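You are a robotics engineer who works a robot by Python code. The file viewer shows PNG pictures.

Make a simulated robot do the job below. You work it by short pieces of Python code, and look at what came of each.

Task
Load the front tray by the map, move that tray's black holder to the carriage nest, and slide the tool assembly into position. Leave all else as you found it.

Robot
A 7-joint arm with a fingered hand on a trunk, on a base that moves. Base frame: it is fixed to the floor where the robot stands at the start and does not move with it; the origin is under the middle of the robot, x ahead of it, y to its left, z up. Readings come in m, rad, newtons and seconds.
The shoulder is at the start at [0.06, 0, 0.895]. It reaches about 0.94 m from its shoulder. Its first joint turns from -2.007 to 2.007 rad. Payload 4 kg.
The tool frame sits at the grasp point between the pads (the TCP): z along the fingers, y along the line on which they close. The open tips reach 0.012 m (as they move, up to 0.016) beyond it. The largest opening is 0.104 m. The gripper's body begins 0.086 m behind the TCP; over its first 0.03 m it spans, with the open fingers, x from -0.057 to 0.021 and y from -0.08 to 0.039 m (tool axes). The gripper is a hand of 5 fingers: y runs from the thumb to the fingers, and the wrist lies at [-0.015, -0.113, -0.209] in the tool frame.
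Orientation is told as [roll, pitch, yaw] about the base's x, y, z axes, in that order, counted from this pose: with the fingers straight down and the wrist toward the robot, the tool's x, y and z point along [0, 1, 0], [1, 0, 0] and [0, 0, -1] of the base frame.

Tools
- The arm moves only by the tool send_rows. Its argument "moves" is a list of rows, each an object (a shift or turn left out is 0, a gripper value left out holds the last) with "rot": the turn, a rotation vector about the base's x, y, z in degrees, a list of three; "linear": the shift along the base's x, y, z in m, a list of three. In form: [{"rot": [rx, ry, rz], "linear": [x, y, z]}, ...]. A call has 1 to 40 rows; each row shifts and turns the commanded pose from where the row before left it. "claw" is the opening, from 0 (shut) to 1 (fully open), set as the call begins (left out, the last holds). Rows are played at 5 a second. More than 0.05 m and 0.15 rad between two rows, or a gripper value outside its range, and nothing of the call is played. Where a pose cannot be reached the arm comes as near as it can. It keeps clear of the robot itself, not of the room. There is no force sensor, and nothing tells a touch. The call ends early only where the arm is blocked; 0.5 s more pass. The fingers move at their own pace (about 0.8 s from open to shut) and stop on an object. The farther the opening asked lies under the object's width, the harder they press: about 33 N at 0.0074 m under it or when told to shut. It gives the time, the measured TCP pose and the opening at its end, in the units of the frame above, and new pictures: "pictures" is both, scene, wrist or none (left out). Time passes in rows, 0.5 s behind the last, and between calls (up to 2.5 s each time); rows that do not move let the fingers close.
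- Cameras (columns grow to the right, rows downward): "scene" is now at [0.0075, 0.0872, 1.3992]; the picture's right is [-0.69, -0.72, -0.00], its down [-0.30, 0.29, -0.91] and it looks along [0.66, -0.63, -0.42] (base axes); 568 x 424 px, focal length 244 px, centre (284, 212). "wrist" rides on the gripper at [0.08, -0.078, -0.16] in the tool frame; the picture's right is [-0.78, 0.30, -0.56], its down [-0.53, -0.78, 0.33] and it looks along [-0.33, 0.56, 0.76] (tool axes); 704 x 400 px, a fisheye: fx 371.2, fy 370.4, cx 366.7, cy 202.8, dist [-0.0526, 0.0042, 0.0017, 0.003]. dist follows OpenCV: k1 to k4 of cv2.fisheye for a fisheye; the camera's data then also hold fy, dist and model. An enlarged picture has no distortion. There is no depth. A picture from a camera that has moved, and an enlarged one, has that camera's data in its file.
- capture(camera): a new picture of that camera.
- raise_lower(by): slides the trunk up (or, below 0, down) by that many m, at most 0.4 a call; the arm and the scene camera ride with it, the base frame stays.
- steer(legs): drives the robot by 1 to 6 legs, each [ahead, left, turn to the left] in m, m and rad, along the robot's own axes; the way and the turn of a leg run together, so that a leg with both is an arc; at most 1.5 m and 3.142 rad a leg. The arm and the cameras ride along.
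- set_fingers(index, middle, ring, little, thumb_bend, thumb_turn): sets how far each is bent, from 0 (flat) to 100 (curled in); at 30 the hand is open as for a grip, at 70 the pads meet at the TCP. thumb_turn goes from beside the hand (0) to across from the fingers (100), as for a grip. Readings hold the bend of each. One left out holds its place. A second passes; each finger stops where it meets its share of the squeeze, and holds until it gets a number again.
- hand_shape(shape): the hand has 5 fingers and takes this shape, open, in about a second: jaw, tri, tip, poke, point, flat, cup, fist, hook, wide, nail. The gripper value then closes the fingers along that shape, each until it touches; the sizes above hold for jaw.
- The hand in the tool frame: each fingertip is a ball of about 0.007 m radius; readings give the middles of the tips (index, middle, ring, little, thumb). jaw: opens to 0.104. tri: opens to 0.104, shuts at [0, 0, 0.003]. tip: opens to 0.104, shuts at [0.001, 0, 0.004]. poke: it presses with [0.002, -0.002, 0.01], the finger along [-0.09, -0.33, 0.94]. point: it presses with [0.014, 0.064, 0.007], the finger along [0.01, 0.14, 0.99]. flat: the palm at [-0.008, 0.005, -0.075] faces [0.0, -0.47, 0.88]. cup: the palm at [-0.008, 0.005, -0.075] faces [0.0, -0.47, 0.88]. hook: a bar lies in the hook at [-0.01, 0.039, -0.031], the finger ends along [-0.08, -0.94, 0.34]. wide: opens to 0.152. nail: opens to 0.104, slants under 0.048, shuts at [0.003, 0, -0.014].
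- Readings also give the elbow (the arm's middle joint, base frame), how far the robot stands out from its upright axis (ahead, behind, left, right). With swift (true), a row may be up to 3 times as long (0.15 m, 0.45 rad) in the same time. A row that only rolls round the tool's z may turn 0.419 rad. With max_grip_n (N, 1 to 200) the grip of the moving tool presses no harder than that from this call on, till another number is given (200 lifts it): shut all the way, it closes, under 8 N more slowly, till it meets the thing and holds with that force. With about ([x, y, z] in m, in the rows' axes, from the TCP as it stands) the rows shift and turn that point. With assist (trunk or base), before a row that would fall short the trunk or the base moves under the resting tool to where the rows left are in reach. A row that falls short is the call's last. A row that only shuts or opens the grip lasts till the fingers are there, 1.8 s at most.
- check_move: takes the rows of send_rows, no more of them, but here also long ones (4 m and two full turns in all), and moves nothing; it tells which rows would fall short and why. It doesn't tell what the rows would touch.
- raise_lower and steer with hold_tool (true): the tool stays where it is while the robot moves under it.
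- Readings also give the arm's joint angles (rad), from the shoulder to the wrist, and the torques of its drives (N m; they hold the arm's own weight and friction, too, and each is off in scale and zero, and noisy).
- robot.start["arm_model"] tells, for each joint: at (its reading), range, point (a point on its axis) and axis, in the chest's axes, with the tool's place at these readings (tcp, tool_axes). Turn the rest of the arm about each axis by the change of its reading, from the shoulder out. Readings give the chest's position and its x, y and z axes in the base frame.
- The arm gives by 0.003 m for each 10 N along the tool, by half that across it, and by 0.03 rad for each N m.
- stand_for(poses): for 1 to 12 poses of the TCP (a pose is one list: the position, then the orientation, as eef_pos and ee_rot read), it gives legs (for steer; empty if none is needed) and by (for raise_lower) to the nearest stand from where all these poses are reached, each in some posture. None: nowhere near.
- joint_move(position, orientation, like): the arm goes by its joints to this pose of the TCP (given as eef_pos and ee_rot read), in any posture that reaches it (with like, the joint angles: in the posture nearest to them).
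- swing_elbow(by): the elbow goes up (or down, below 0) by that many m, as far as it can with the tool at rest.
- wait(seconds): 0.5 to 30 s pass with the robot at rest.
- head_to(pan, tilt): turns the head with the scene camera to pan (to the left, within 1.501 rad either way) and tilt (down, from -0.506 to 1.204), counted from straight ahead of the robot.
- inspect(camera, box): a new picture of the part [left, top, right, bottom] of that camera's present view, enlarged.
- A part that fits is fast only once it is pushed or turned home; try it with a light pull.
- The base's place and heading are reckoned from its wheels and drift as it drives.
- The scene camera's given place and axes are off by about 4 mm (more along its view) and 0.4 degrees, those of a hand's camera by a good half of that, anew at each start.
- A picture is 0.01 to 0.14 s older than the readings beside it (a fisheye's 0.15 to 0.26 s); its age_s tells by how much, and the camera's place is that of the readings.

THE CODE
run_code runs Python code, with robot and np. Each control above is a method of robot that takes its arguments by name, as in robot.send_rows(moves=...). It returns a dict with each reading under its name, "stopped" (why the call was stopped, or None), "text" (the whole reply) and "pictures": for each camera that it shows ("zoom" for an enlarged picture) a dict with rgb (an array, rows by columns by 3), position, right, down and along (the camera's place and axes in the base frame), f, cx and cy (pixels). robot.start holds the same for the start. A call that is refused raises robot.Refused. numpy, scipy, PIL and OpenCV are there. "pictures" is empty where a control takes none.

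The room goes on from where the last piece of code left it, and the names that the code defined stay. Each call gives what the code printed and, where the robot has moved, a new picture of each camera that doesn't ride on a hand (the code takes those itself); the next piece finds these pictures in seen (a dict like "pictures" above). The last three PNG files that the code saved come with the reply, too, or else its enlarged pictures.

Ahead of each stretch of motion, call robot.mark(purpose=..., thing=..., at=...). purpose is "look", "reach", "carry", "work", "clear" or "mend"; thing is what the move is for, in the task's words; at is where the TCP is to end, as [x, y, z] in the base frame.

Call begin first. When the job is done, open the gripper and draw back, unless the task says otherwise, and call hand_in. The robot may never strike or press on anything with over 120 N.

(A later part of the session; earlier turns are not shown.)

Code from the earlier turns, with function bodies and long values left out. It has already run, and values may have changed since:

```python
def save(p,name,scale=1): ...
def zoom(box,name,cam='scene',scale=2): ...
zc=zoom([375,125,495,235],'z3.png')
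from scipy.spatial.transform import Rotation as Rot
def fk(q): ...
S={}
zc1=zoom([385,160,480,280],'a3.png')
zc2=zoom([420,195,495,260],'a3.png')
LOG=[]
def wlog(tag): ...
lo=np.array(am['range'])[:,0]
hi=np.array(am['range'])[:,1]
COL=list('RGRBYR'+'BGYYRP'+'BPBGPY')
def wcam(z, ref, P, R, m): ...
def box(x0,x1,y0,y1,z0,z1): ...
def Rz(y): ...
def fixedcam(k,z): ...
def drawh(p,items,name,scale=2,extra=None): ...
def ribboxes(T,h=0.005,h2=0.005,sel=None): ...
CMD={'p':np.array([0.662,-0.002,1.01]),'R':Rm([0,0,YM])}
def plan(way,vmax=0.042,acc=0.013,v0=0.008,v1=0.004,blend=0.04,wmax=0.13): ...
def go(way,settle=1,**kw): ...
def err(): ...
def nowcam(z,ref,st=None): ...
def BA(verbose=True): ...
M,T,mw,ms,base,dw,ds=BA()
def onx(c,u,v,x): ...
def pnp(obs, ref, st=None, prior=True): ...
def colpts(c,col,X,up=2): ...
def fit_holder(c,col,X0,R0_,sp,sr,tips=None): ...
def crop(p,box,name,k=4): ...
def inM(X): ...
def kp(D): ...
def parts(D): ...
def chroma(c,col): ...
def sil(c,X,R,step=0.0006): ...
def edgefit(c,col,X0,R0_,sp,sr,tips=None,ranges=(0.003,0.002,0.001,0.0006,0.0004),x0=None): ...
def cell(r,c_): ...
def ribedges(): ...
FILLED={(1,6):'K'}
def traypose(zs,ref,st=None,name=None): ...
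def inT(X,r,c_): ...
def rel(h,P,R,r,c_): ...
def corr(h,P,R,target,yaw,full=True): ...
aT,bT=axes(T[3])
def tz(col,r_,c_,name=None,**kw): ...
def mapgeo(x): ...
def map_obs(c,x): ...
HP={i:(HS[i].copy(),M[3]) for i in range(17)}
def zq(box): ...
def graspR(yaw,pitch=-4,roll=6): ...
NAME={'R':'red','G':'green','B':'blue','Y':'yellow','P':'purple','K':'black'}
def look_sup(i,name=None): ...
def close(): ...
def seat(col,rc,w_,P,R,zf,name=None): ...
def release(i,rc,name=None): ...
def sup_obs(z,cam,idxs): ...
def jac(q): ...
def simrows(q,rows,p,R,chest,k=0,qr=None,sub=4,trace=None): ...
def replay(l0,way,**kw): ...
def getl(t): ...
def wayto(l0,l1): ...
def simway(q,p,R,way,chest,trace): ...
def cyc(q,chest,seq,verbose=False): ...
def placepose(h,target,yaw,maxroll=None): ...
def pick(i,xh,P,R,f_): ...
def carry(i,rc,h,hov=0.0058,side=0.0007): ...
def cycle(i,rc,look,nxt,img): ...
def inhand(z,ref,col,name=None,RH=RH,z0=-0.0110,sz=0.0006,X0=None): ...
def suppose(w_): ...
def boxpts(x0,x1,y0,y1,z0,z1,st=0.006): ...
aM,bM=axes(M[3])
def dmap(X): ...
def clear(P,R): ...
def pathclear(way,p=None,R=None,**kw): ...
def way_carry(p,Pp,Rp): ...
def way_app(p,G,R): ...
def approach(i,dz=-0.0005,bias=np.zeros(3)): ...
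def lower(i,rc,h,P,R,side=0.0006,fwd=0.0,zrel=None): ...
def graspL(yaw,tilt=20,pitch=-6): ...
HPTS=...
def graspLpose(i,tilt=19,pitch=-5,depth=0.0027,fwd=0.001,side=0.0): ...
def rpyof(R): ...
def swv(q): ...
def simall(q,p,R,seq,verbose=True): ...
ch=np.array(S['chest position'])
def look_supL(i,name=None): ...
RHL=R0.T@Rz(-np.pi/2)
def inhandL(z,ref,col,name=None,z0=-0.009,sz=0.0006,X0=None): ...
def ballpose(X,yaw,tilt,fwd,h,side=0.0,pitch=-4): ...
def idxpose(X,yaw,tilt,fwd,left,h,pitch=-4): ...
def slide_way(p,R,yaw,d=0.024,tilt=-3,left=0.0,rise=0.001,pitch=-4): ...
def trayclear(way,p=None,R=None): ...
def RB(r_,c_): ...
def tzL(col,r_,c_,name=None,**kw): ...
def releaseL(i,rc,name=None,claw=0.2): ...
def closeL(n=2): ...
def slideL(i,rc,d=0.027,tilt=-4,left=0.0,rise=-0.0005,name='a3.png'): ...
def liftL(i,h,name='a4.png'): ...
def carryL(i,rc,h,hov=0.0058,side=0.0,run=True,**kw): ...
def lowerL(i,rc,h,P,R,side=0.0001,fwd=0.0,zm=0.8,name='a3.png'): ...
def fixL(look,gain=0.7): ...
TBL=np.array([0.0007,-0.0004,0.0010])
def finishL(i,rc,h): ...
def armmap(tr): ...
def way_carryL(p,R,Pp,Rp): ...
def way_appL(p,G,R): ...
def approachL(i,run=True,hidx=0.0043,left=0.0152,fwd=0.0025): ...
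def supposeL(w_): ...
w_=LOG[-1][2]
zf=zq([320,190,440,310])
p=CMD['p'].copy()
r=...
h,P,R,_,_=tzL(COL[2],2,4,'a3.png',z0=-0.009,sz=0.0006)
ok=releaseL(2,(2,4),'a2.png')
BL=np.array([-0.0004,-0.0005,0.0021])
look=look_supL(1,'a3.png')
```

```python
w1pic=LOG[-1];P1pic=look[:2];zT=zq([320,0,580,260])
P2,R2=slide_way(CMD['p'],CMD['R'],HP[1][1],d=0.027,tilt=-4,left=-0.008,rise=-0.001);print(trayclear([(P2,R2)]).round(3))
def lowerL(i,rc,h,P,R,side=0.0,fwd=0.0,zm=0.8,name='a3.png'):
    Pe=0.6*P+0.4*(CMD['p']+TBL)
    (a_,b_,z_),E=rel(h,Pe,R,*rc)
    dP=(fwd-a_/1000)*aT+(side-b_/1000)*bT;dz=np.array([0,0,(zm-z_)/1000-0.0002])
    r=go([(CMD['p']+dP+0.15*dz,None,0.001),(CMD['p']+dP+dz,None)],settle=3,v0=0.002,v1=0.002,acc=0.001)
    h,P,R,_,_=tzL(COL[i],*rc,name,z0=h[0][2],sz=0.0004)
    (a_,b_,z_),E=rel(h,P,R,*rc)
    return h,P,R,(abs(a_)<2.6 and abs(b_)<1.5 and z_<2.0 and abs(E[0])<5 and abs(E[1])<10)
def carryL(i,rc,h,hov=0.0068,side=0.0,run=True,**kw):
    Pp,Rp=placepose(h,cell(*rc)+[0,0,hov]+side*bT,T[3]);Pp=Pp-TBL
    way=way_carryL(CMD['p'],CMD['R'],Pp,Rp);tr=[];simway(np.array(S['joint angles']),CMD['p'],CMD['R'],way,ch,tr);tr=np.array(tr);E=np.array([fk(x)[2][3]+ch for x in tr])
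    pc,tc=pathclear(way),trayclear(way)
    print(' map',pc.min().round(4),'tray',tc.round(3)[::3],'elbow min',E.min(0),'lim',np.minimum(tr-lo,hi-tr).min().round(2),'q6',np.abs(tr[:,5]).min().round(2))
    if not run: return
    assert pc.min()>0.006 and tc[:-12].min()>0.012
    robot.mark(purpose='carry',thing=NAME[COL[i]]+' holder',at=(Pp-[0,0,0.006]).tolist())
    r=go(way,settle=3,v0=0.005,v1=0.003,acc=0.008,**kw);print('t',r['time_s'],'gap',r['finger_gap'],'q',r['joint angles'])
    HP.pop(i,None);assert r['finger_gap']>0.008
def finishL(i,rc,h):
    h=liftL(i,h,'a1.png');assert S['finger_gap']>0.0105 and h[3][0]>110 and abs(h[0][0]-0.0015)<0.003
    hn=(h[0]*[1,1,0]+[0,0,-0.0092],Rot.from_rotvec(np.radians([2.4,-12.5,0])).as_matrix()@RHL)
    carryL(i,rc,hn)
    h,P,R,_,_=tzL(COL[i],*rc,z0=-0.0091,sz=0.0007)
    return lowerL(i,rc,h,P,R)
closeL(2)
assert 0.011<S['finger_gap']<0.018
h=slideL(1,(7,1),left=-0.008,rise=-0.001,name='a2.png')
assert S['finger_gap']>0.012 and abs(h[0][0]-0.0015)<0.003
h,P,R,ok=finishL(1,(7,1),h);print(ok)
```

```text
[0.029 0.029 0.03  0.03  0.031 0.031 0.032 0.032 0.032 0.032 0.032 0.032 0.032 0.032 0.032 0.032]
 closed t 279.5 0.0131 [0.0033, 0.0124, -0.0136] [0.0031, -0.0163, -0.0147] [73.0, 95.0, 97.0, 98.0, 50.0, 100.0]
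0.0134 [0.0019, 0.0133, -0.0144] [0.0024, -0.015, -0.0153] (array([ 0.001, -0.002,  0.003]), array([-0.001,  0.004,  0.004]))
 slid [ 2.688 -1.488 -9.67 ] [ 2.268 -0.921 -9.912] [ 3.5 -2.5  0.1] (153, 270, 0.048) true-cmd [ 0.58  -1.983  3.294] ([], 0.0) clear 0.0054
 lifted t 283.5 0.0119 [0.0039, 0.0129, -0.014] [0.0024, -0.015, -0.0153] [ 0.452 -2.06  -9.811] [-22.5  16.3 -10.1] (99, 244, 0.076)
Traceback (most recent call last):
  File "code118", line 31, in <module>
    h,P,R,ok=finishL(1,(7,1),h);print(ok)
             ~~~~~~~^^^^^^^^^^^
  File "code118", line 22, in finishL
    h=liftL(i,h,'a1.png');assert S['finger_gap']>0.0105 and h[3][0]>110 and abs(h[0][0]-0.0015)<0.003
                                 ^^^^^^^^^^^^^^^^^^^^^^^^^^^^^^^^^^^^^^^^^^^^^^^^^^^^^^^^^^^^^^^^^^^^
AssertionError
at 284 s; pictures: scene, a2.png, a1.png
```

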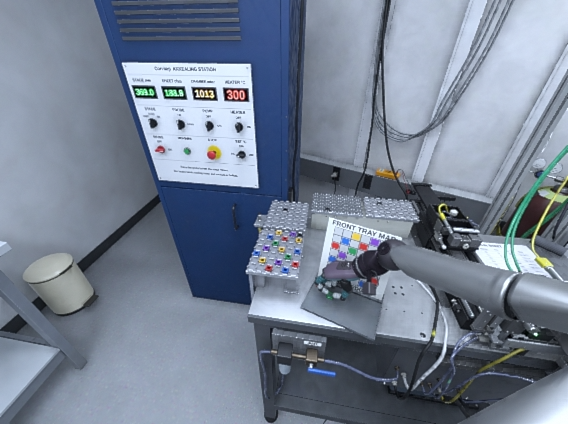

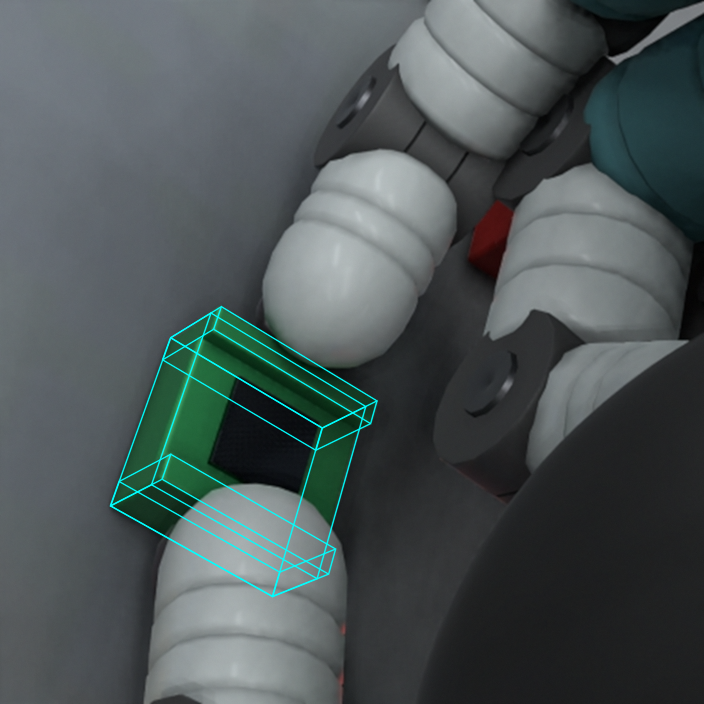

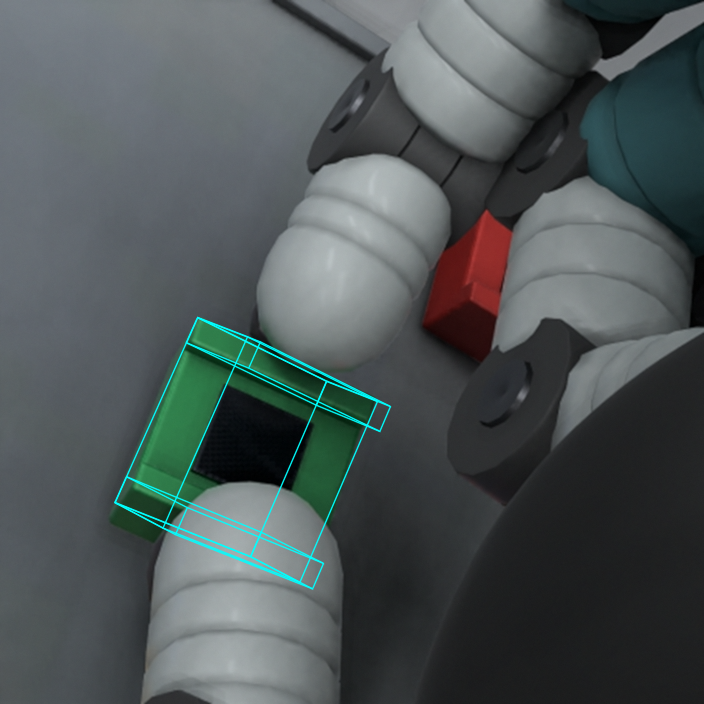

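```python
def inhandL(z,ref,col,name=None,z0=-0.009,sz=0.0006,X0=None):
    c=wcam(z,ref,np.zeros(3),np.eye(3),mw);tips=np.array(S['fingertips'])[[0,4]]
    if X0 is None: X0=np.array([0.0015,-0.001,z0])
    best=None
    for ry,rg in ((10,(0.002,0.001,0.0006,0.0004)),(0,(0.002,0.001,0.0006,0.0004)),(-10,(0.002,0.001,0.0006,0.0004)),(-20,(0.002,0.001,0.0006,0.0004)),(-28,(0.002,0.001,0.0006,0.0004))):
        out=edgefit(c,col,X0,RHL,[0.002,0.0015,sz],[0.1,0.4,0.1],tips,ranges=rg,x0=[0,0,0,0.04,np.radians(ry),0])
        if out is None or abs(out[2][0]-0.04)>0.25: continue
        sc=out[3][0]/(1+out[3][2]/0.1)
        if best is None or sc>best[0]: best=(sc,out)
    if best and name: drawh(c,[best[1][:2]],name,scale=1)
    return best[1] if best else None
w_=wlog('c');zf=zq([320,190,440,310]);h=inhandL(zf,w_,COL[1],'a1.png',z0=-0.0092,sz=0.0008);print(h[0]*1000,np.degrees(h[2]).round(1),h[3])
zs=zoom([312,272,352,304],'a4.png',scale=1)
```

```text
[ 2.951 -1.362 -8.956] [  3.1 -21.2   3.4] (155, 269, 0.074)
at 284 s; pictures: a1.png, a4.png
```

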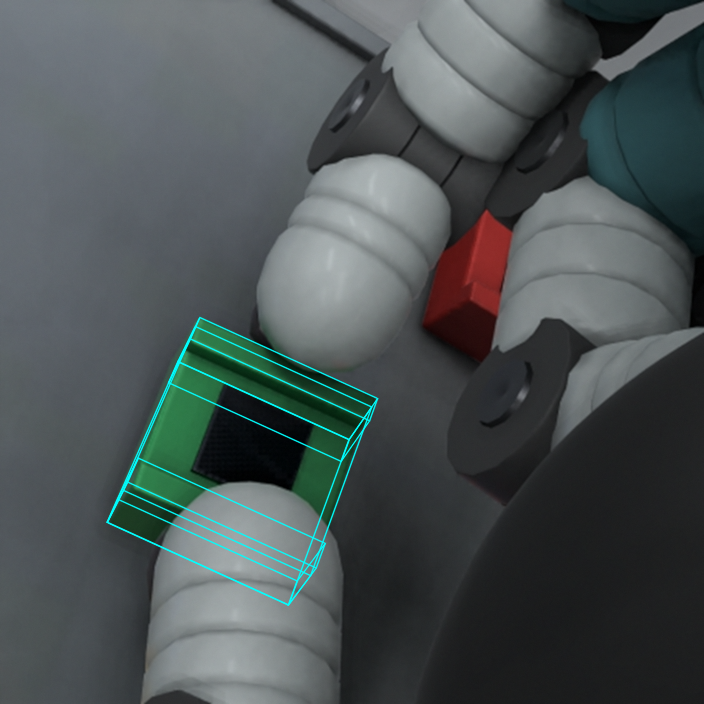

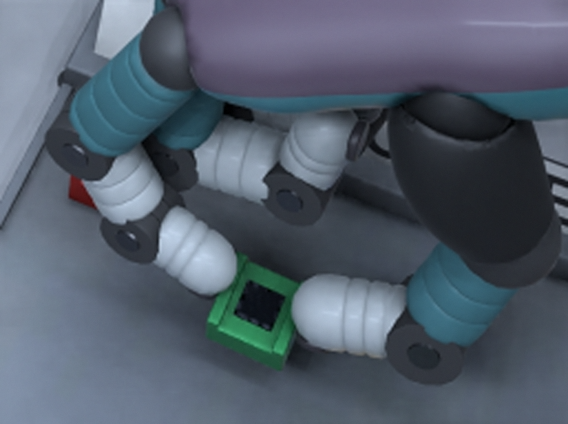

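```python
hn=(np.array([0.0024,-0.0014,-0.009]),Rot.from_rotvec(np.radians([2.4,-17,0.5])).as_matrix()@RHL)
carryL(1,(7,1),hn)
h,P,R,_,_=tzL(COL[1],7,1,'a2.png',z0=-0.0089,sz=0.0007)
zs=zoom([240,245,280,285],'a4.png',scale=2)
```

```text
map 0.016 tray [ 0.031  0.027  0.026  0.042  0.028  0.029  0.025  0.01  -0.005] elbow min [ 0.376 -0.186  1.246] lim 0.65 q6 0.67
t 287.9 gap 0.0119 q [0.332, 0.948, 1.147, 1.271, -0.131, 1.122, -0.836]
 hand [ 2.458 -1.266 -8.63 ] [  2.3 -21.4   1.7] (153, 269, 0.023) | true-cmd [1.377 1.344 0.871] true-read [-0.005  1.582  0.497] (57, 0.063) | rel [0.64 1.95 6.35] [-0.  -4.3 -1.4]
at 288 s; pictures: scene, a2.png, a4.png
```

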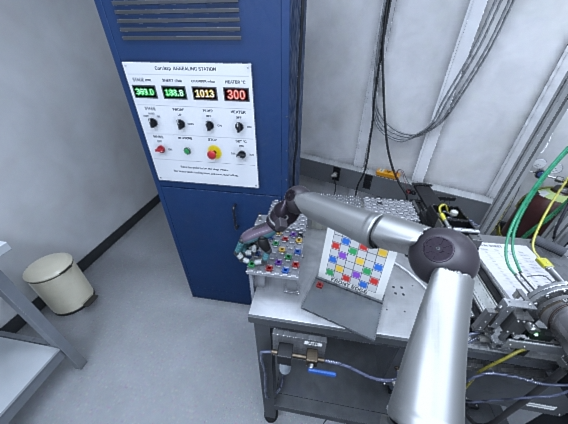

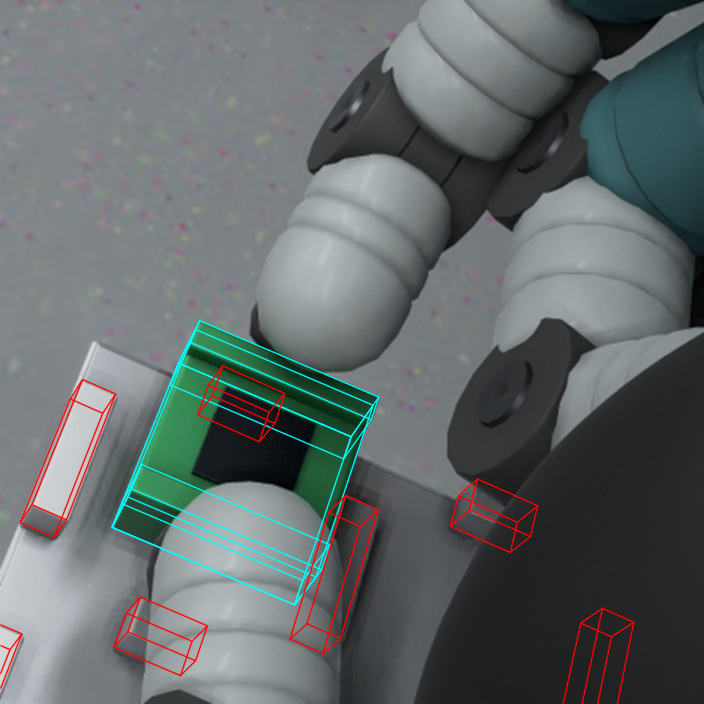

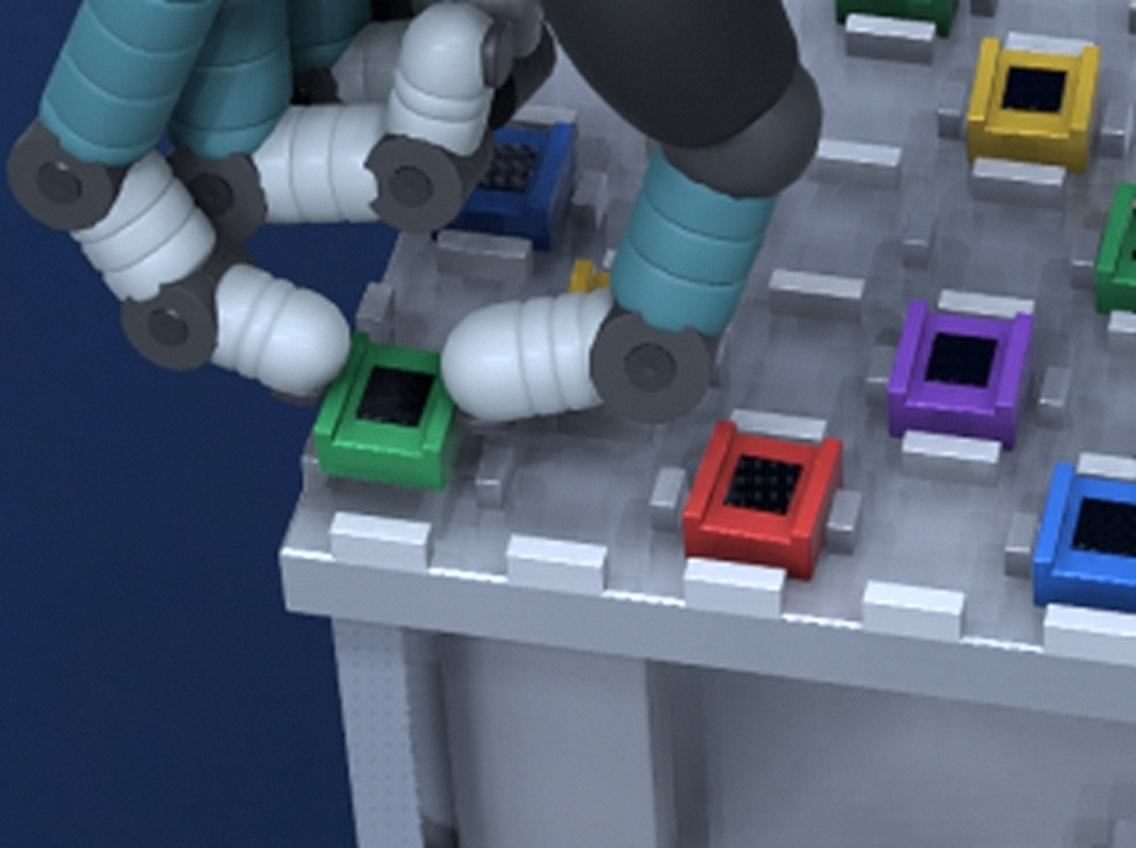

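```python
h,P,R,ok=lowerL(1,(7,1),h,P,R,side=-0.0002,zm=0.5);print(ok)
zs=zoom([240,245,280,285],'a4.png',scale=1)
# tray edge overlay for the last holder's approach
c=wcam(zT,w1pic[2],*P1pic,mw);RT=Rz(T[3])
drawh(c,[],'a5.png',1,extra=[T[:3]+box(-0.0985,0.0985,-0.0765,0.0765,-0.017,-0.0048)@RT.T])
```

```text
hand [ 2.439 -1.268 -8.611] [  1.9 -21.6   1.6] (153, 269, 0.025) | true-cmd [ 1.189 -0.391  1.26 ] true-read [0.289 0.191 0.386] (47, 0.054) | rel [ 0.24 -1.19  0.62] [ 0.3 -4.6 -1.3]
True
at 289 s; pictures: scene, a3.png, a4.png, a5.png
```

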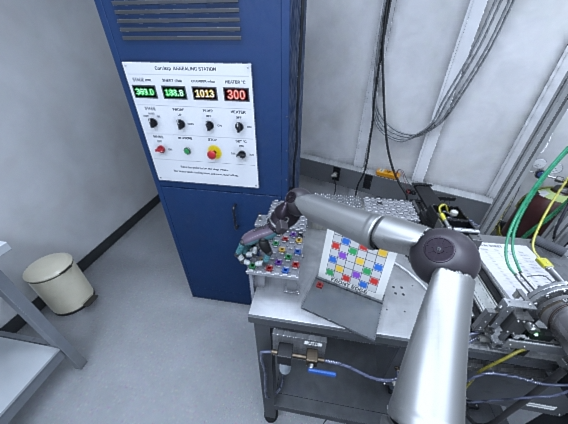

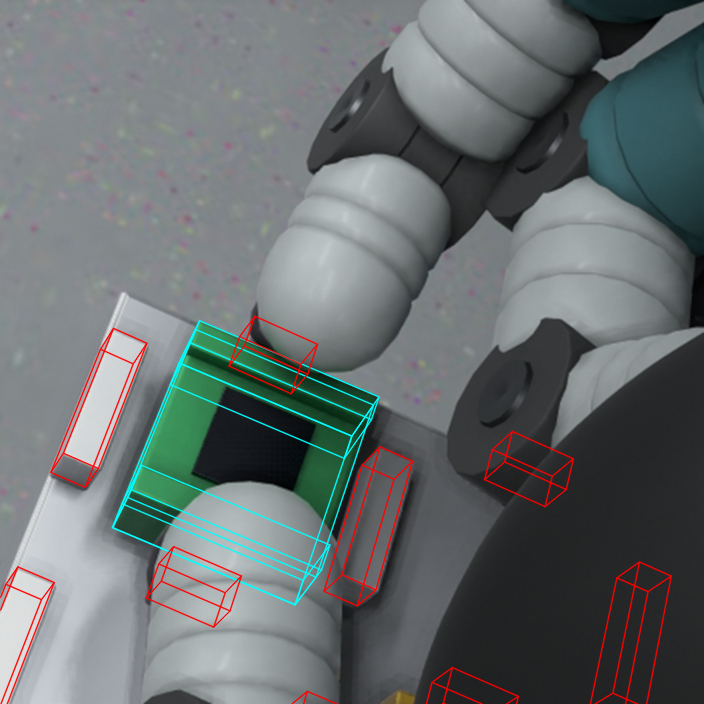

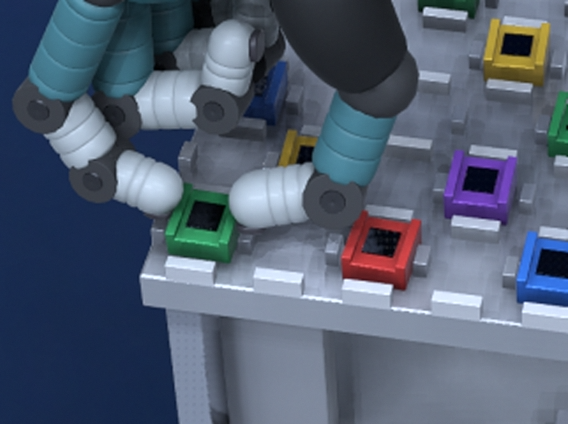

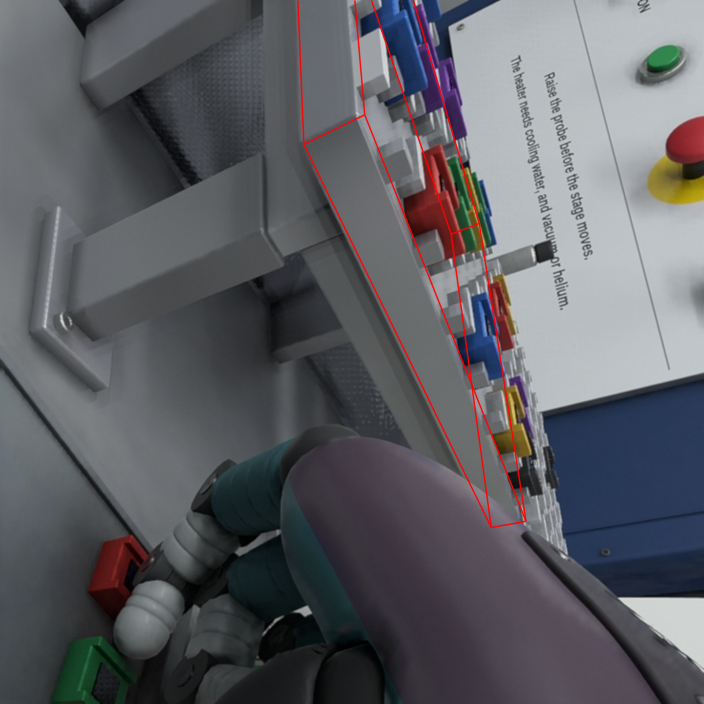

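```python
ok=releaseL(1,(7,1),'a2.png');assert ok
def dtray(X):
    D=X-T[:3];out=[]
    for ha,hb,z0,z1 in ((0.0985,0.0765,-0.017,0.0045),(0.092,0.068,-0.11,-0.017)):
        q=np.stack([np.abs(D@aT)-ha,np.abs(D@bT)-hb,np.maximum(D[:,2]-z1,z0-D[:,2])],-1);out.append(np.linalg.norm(np.maximum(q,0),axis=-1)+np.minimum(q.max(-1),0))
    return np.min(out,0)
def trayclear(way,p=None,R=None):
    sv=dict(CMD)
    if p is not None: CMD['p'],CMD['R']=p,R
    rows,_,_=plan(way);p,R=CMD['p'].copy(),CMD['R'];CMD.update(sv);out=[]
    pts=np.r_[HPTS,[[0.009*sx,0.009*sy,0] for sx in(-1,1) for sy in(-1,1)]]
    for r_ in rows:
        for _ in range(2):
            p=p+np.array(r_['linear'])/2;R=Rot.from_rotvec(np.array(r_['rot'])/2,degrees=True).as_matrix()@R
            out.append(dtray(p+pts@R.T).min())
    return np.array(out)
X,yaw=HP[0];G,R=idxpose(X,yaw,22,0.003,0.016,0.0032);G=G-BL
d=dtray(G+HPTS@R.T);print(d.min(),HPTS[d.argmin()],clear(G,R))
p=CMD['p']
way=[([p[0]-0.001,p[1],1.032],None,0.015),([0.745,0.21,1.04],graspL(-0.3,10,-4),0.05),(G-0.045*aM-0.025*bM+[0,0,0.12],R,0.04),(G-0.014*aM-0.022*bM+[0,0,0.04],R,0.02),(G-0.004*aM+[0,0,0.017],R,0.008),(G,R)]
print(pathclear(way).round(3)[::3]);print(trayclear(way).round(3))
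print(HPTS[:,1].max(),HPTS[HPTS[:,1]>0.04][:,2].min(),HPTS[HPTS[:,1]>0.04][:,2].max())
```

```text
released t 290.7 0.0199 true-cmd [ 1.2   -0.181  1.327] (47, 0.056)
 seat (7, 1) [ 1.  -1.3 -0. ] tilt [-1.7 -3.6 -3.1] (163, 269, 0.088)
0.011713101326424724 [ 0.016  0.056 -0.07 ] 0.005112248029730886
[0.075 0.082 0.093 0.099 0.105 0.102 0.104 0.095 0.079 0.057 0.036 0.02  0.011 0.006]
[-0.009 -0.005  0.005  0.015  0.02   0.024  0.025  0.027  0.028  0.03   0.031  0.031  0.03   0.028  0.029  0.034  0.026  0.024  0.018  0.019  0.016  0.014  0.008  0.003
  0.007  0.011  0.012  0.012]
0.056 -0.07 -0.014
at 291 s; pictures: scene, a2.png
```

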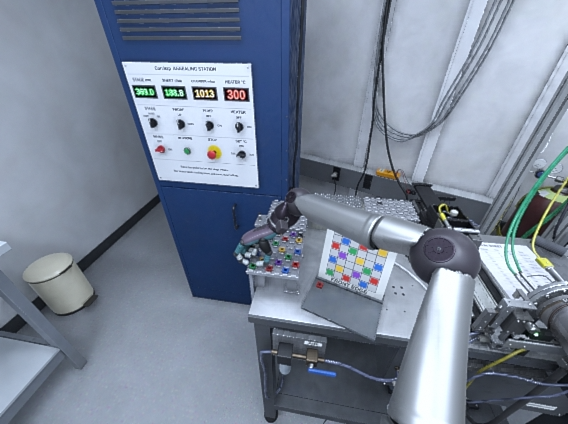

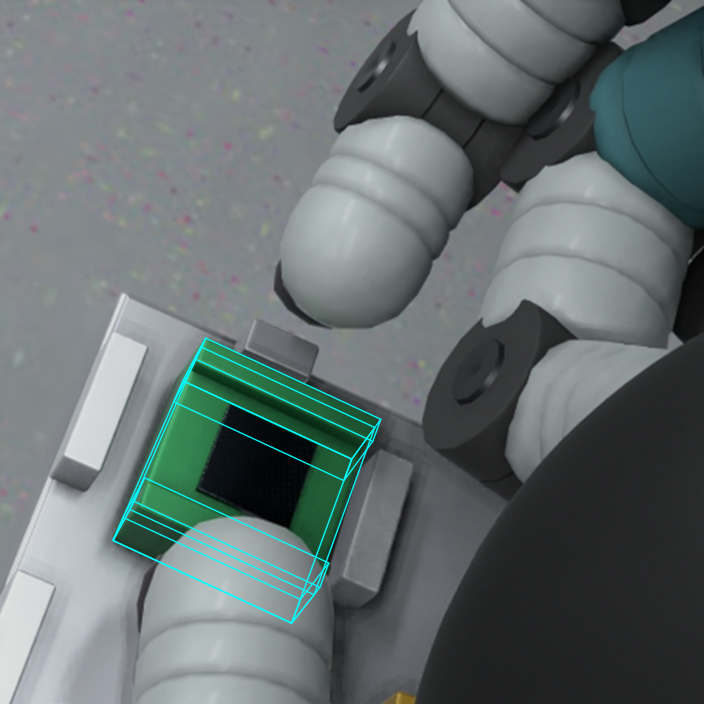

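```python
X,yaw=HP[0];G,R=idxpose(X,yaw,22,0.0035,0.0168,0.0034);G=G-BL
way=[([p[0]-0.001,p[1],1.032],None,0.015),([0.74,0.21,1.04],graspL(-0.3,10,-4),0.05),(G-0.05*aM-0.028*bM+[0,0,0.12],R,0.04),(G-0.016*aM-0.024*bM+[0,0,0.04],R,0.02),(G-0.004*aM-0.008*bM+[0,0,0.016],R,0.008),(G,R)]
pc,tc=pathclear(way),trayclear(way);print(pc.min(),tc[6:].round(3));assert tc[6:].min()>0.008
robot.mark(purpose='reach',thing='red holder',at=G.tolist())
r=go(way,settle=3,claw=0.2,v1=0.002);print('t',r['time_s'],'gap',r['finger_gap'],r['fingertips'][0],r['fingertips'][4],'q',r['joint angles'],err())
look=look_supL(0,'a3.png')
zs=zoom([240,205,330,305],'a4.png',scale=2)
```

```text
0.005645821169386172 [0.025 0.027 0.028 0.03  0.031 0.031 0.031 0.03  0.031 0.035 0.026 0.024 0.018 0.02  0.018 0.016 0.012 0.008 0.009 0.011 0.011 0.011]
t 294.3 gap 0.0203 [0.002, 0.0177, -0.0135] [0.0028, -0.0178, -0.0149] q [0.93, 0.714, 1.096, 2.016, -0.321, 0.152, -1.107] (array([-0.   , -0.002,  0.001]), array([-0.002, -0.001, -0.   ]))
 true-cmd [ 0.575 -0.929  1.726] ([1], 0.01) | holder moved [ 0.19  -0.029] 0.7 (194, 272, 0.069) | in tool [  1.246   0.657 -10.06 ]
  tips rel holder (fwd,left,up) [array([-2. , 16.8,  4.1]), array([ -3.3, -18.7,   2.6])] map clear 5.3
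at 294 s; pictures: scene, a3.png, a4.png
```

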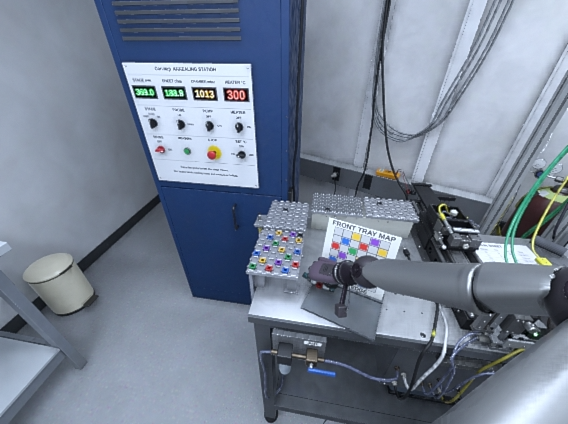

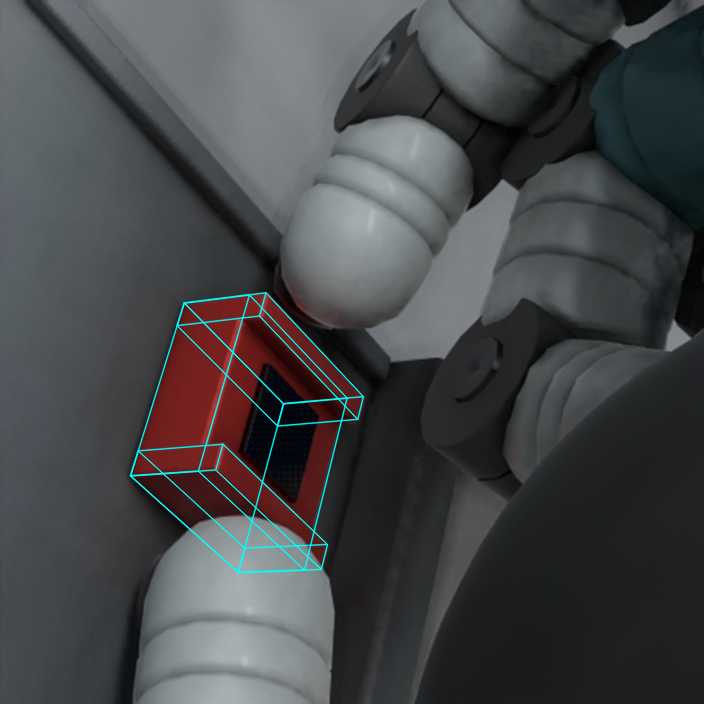

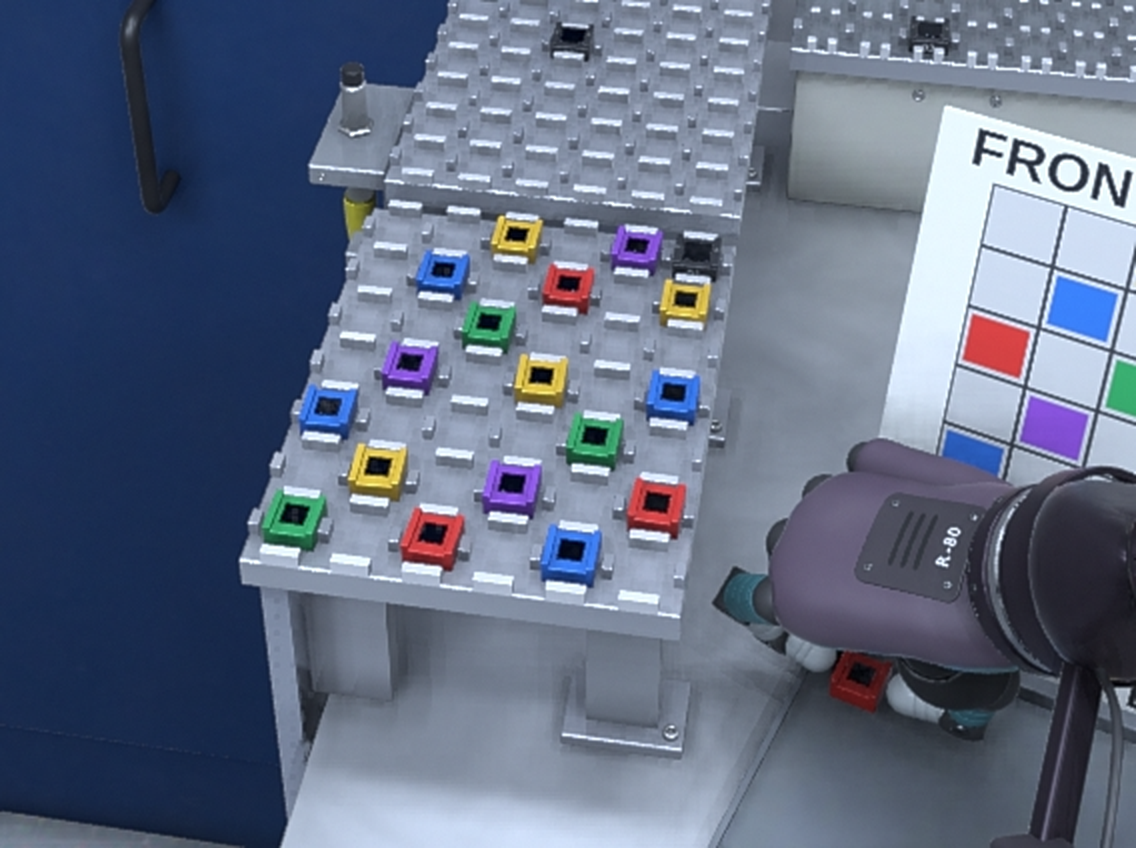

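```python
P2,R2=slide_way(CMD['p'],CMD['R'],HP[0][1],d=0.026,tilt=-4,left=-0.026,rise=-0.001);tc=trayclear([(P2,R2)]);print(tc.round(3));assert tc.min()>0.008
closeL(2)
assert 0.011<S['finger_gap']<0.018
h=slideL(0,(3,1),d=0.026,left=-0.026,rise=-0.001,name='a2.png')
assert S['finger_gap']>0.012 and abs(h[0][0]-0.001)<0.003
h,P,R,ok=finishL(0,(3,1),h);print(ok)
```

```text
[0.011 0.012 0.013 0.015 0.016 0.016 0.017 0.019 0.021 0.023 0.024 0.026 0.027 0.028 0.028 0.028]
 closed t 296.3 0.0141 [0.0026, 0.0145, -0.0139] [0.0032, -0.0163, -0.0166] [73.0, 95.0, 97.0, 98.0, 50.0, 100.0]
0.0141 [0.0028, 0.014, -0.0131] [0.0024, -0.0153, -0.0154] (array([ 0.001, -0.002,  0.001]), array([-0.   , -0.003,  0.001]))
 slid [  2.775  -1.439 -10.645] [  0.695  -0.858 -11.109] [ 2.8 -2.1 -2.2] (151, 270, 0.06) true-cmd [ 1.333 -0.349  3.235] ([1], 0.02) clear 0.0057
 lifted t 299.5 0.0122 [0.0034, 0.0127, -0.0134] [0.0041, -0.0159, -0.0153] [  1.979  -1.832 -10.673] [  2.6 -15.    3. ] (150, 270, 0.038)
 map 0.0158 tray [ 0.024  0.019  0.021  0.036  0.03   0.029  0.026  0.023  0.005 -0.006] elbow min [ 0.387 -0.177  1.195] lim 0.61 q6 0.65
t 304.0 gap 0.0114 q [0.133, 1.112, 1.054, 0.766, -0.213, 1.342, -0.944]
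 hand [ 0.898 -0.94  -9.456] [  3.3 -17.4  -0.5] (148, 270, 0.036) | true-cmd [ 1.374 -0.717  2.159] true-read [ 2.186 -0.541  0.8  ] (133, 0.063) | rel [2.21 0.6  8.03] [-0.9 -4.8  0.6]
 hand [ 0.996 -1.208 -9.535] [  2.  -17.8  -0.3] (147, 270, 0.034) | true-cmd [ 1.838 -0.569  1.772] true-read [ 0.251 -0.146  0.543] (130, 0.051) | rel [ 0.68 -0.07  0.76] [ 0.5 -5.2  0.3]
True
at 305 s; pictures: scene, a2.png, a1.png, a3.png
```

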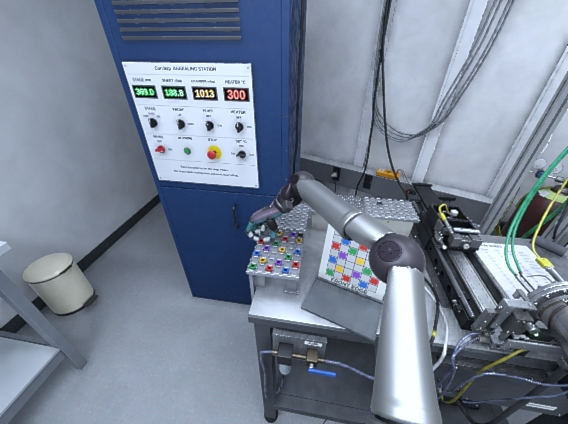

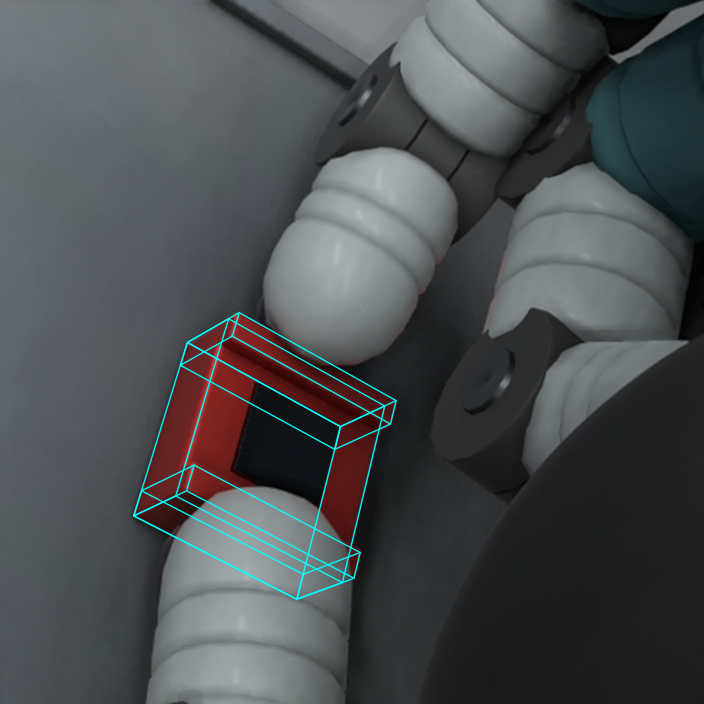

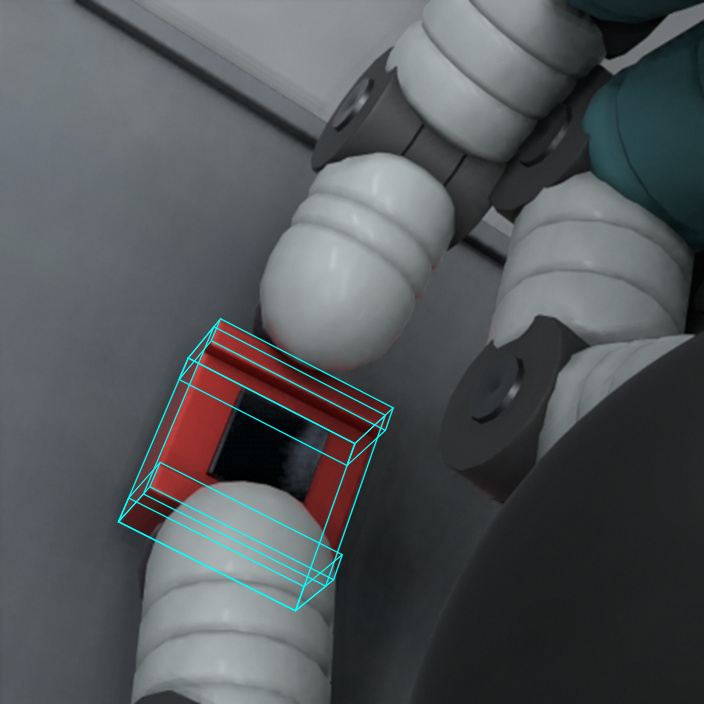

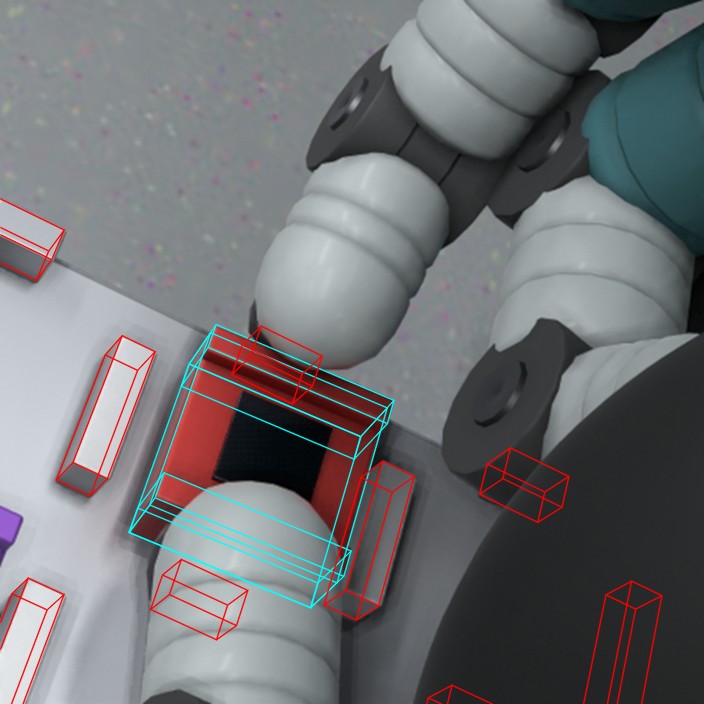

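```python
ok=releaseL(0,(3,1),'a2.png',claw=0.2);print(ok,len(FILLED))
sref=robot.capture(camera='scene')['pictures']['scene']
zk1=zoom([405,180,505,270],'a4.png',scale=2)
zk2=zoom([440,250,568,380],'a5.png',scale=2)
```

```text
released t 306.8 0.0219 true-cmd [ 1.746 -0.493  1.929] (129, 0.052)
 seat (3, 1) [ 0.8 -0.1  0.1] tilt [-0.7  0.7 -3.8] (185, 270, 0.042)
True 19
at 307 s; pictures: scene, a2.png, a4.png, a5.png
```

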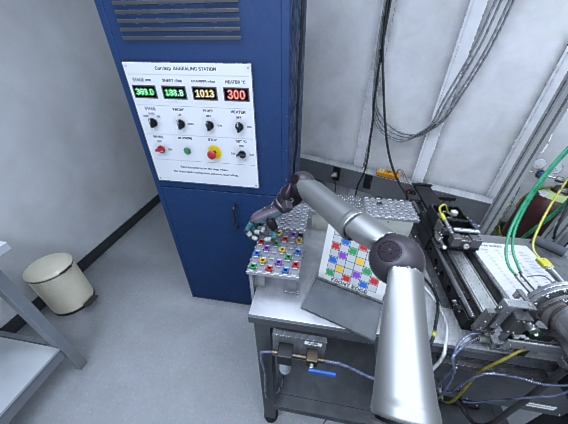

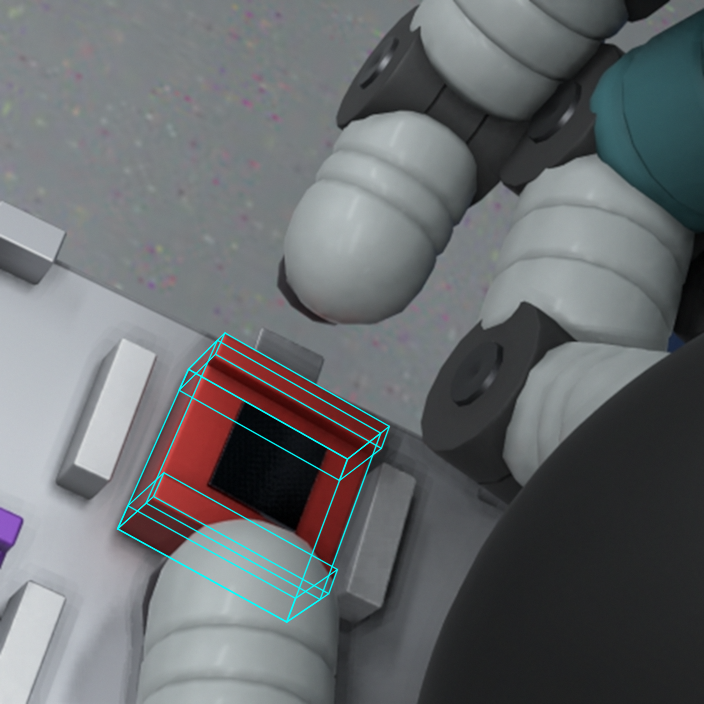

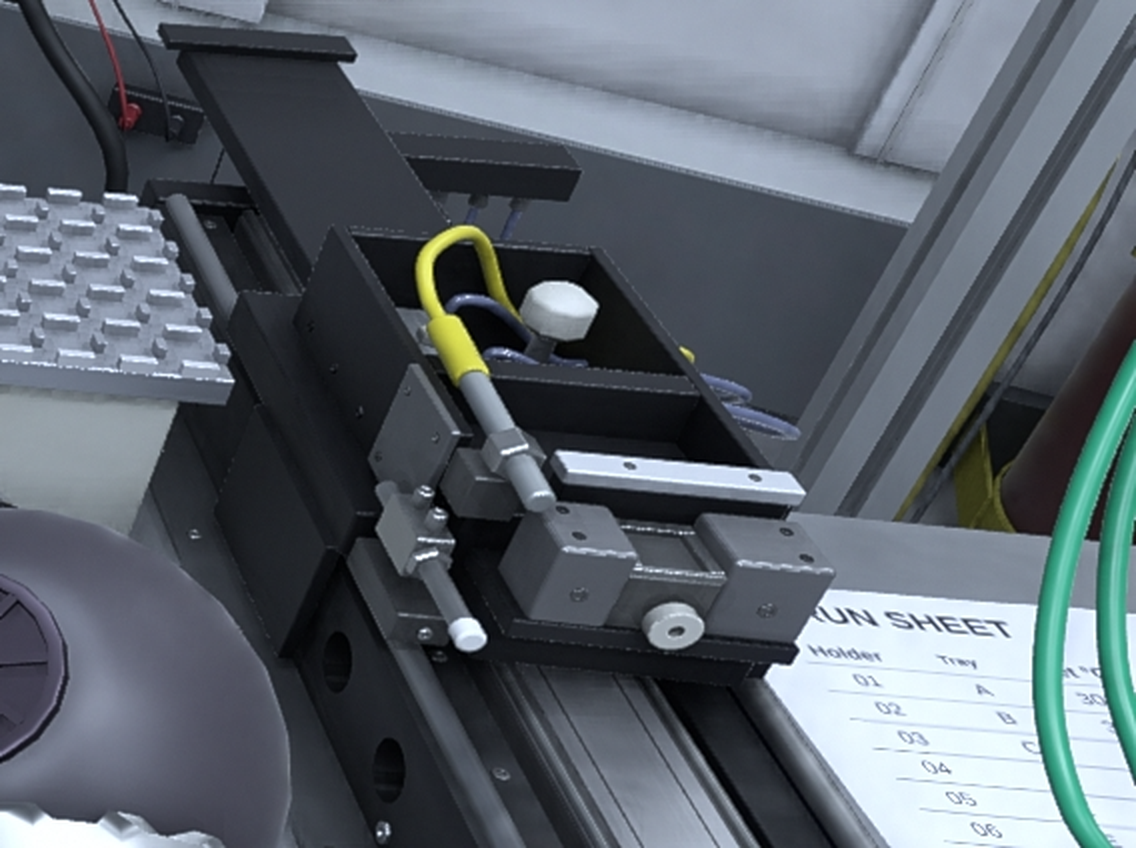

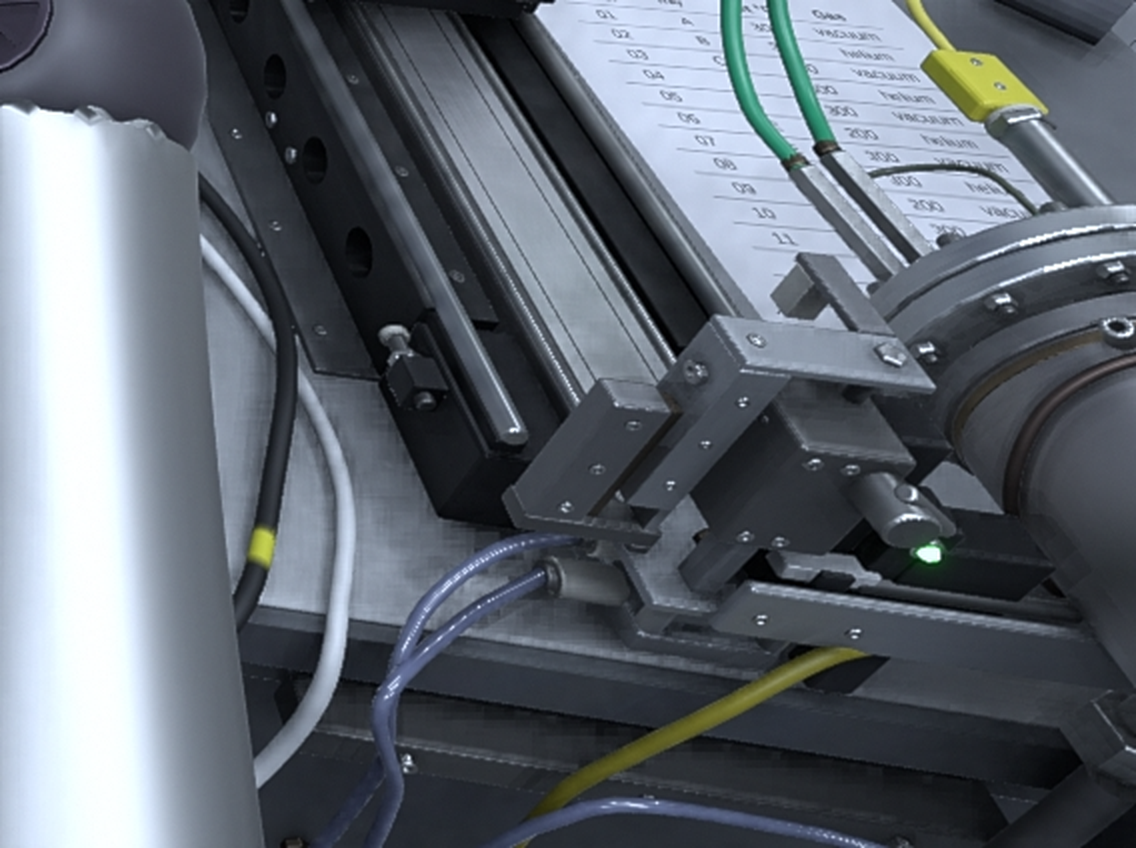

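```python
for n in ['zc','zc1','zc2','z2','s0','s1','s2','zk1','zk2']:
    p=globals()[n];print(n,p['rgb'].shape,np.round(p['position'],3),np.round(p['along'],3),round(p['f']))
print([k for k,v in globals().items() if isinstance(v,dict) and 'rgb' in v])
print(ds,ms,globals().get('base'),FILLED)
save(zc,'a1.png',2);save(zc1,'a2.png',2);save(zc2,'a3.png',2)
```

```text
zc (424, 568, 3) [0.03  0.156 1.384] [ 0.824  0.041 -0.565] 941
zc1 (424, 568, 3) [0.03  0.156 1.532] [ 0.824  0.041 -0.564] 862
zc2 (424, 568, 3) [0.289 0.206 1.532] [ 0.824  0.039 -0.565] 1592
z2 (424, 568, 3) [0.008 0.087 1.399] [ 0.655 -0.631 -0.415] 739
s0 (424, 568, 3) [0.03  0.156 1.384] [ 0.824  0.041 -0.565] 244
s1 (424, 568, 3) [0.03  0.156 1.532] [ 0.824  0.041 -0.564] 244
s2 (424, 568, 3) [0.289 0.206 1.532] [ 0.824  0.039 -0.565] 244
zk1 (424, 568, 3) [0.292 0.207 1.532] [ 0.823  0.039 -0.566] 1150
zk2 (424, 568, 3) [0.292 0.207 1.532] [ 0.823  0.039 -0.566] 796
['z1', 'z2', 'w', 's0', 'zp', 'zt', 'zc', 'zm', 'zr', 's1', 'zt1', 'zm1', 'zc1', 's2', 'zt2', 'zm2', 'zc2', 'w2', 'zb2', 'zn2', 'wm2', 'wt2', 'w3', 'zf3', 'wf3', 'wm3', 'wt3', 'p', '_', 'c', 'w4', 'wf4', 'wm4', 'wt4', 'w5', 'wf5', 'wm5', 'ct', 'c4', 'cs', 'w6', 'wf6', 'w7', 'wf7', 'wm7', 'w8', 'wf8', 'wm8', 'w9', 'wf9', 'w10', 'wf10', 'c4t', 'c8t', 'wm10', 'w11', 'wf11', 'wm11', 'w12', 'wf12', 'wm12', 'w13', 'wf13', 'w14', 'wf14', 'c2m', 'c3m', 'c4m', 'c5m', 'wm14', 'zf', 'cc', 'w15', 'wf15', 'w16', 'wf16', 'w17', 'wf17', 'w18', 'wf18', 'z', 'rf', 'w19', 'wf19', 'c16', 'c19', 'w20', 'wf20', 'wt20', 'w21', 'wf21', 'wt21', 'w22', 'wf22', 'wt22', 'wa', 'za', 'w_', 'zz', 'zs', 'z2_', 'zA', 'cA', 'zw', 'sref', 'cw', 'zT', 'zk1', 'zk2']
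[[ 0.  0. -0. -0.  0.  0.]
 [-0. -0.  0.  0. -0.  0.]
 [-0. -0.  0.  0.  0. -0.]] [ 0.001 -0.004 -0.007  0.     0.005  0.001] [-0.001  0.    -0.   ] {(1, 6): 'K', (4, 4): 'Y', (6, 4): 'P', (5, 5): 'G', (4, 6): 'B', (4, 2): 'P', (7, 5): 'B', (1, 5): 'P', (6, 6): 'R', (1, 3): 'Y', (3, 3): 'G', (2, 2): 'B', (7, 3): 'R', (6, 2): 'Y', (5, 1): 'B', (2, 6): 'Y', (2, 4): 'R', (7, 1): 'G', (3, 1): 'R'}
at 307 s; pictures: a1.png, a2.png, a3.png
```

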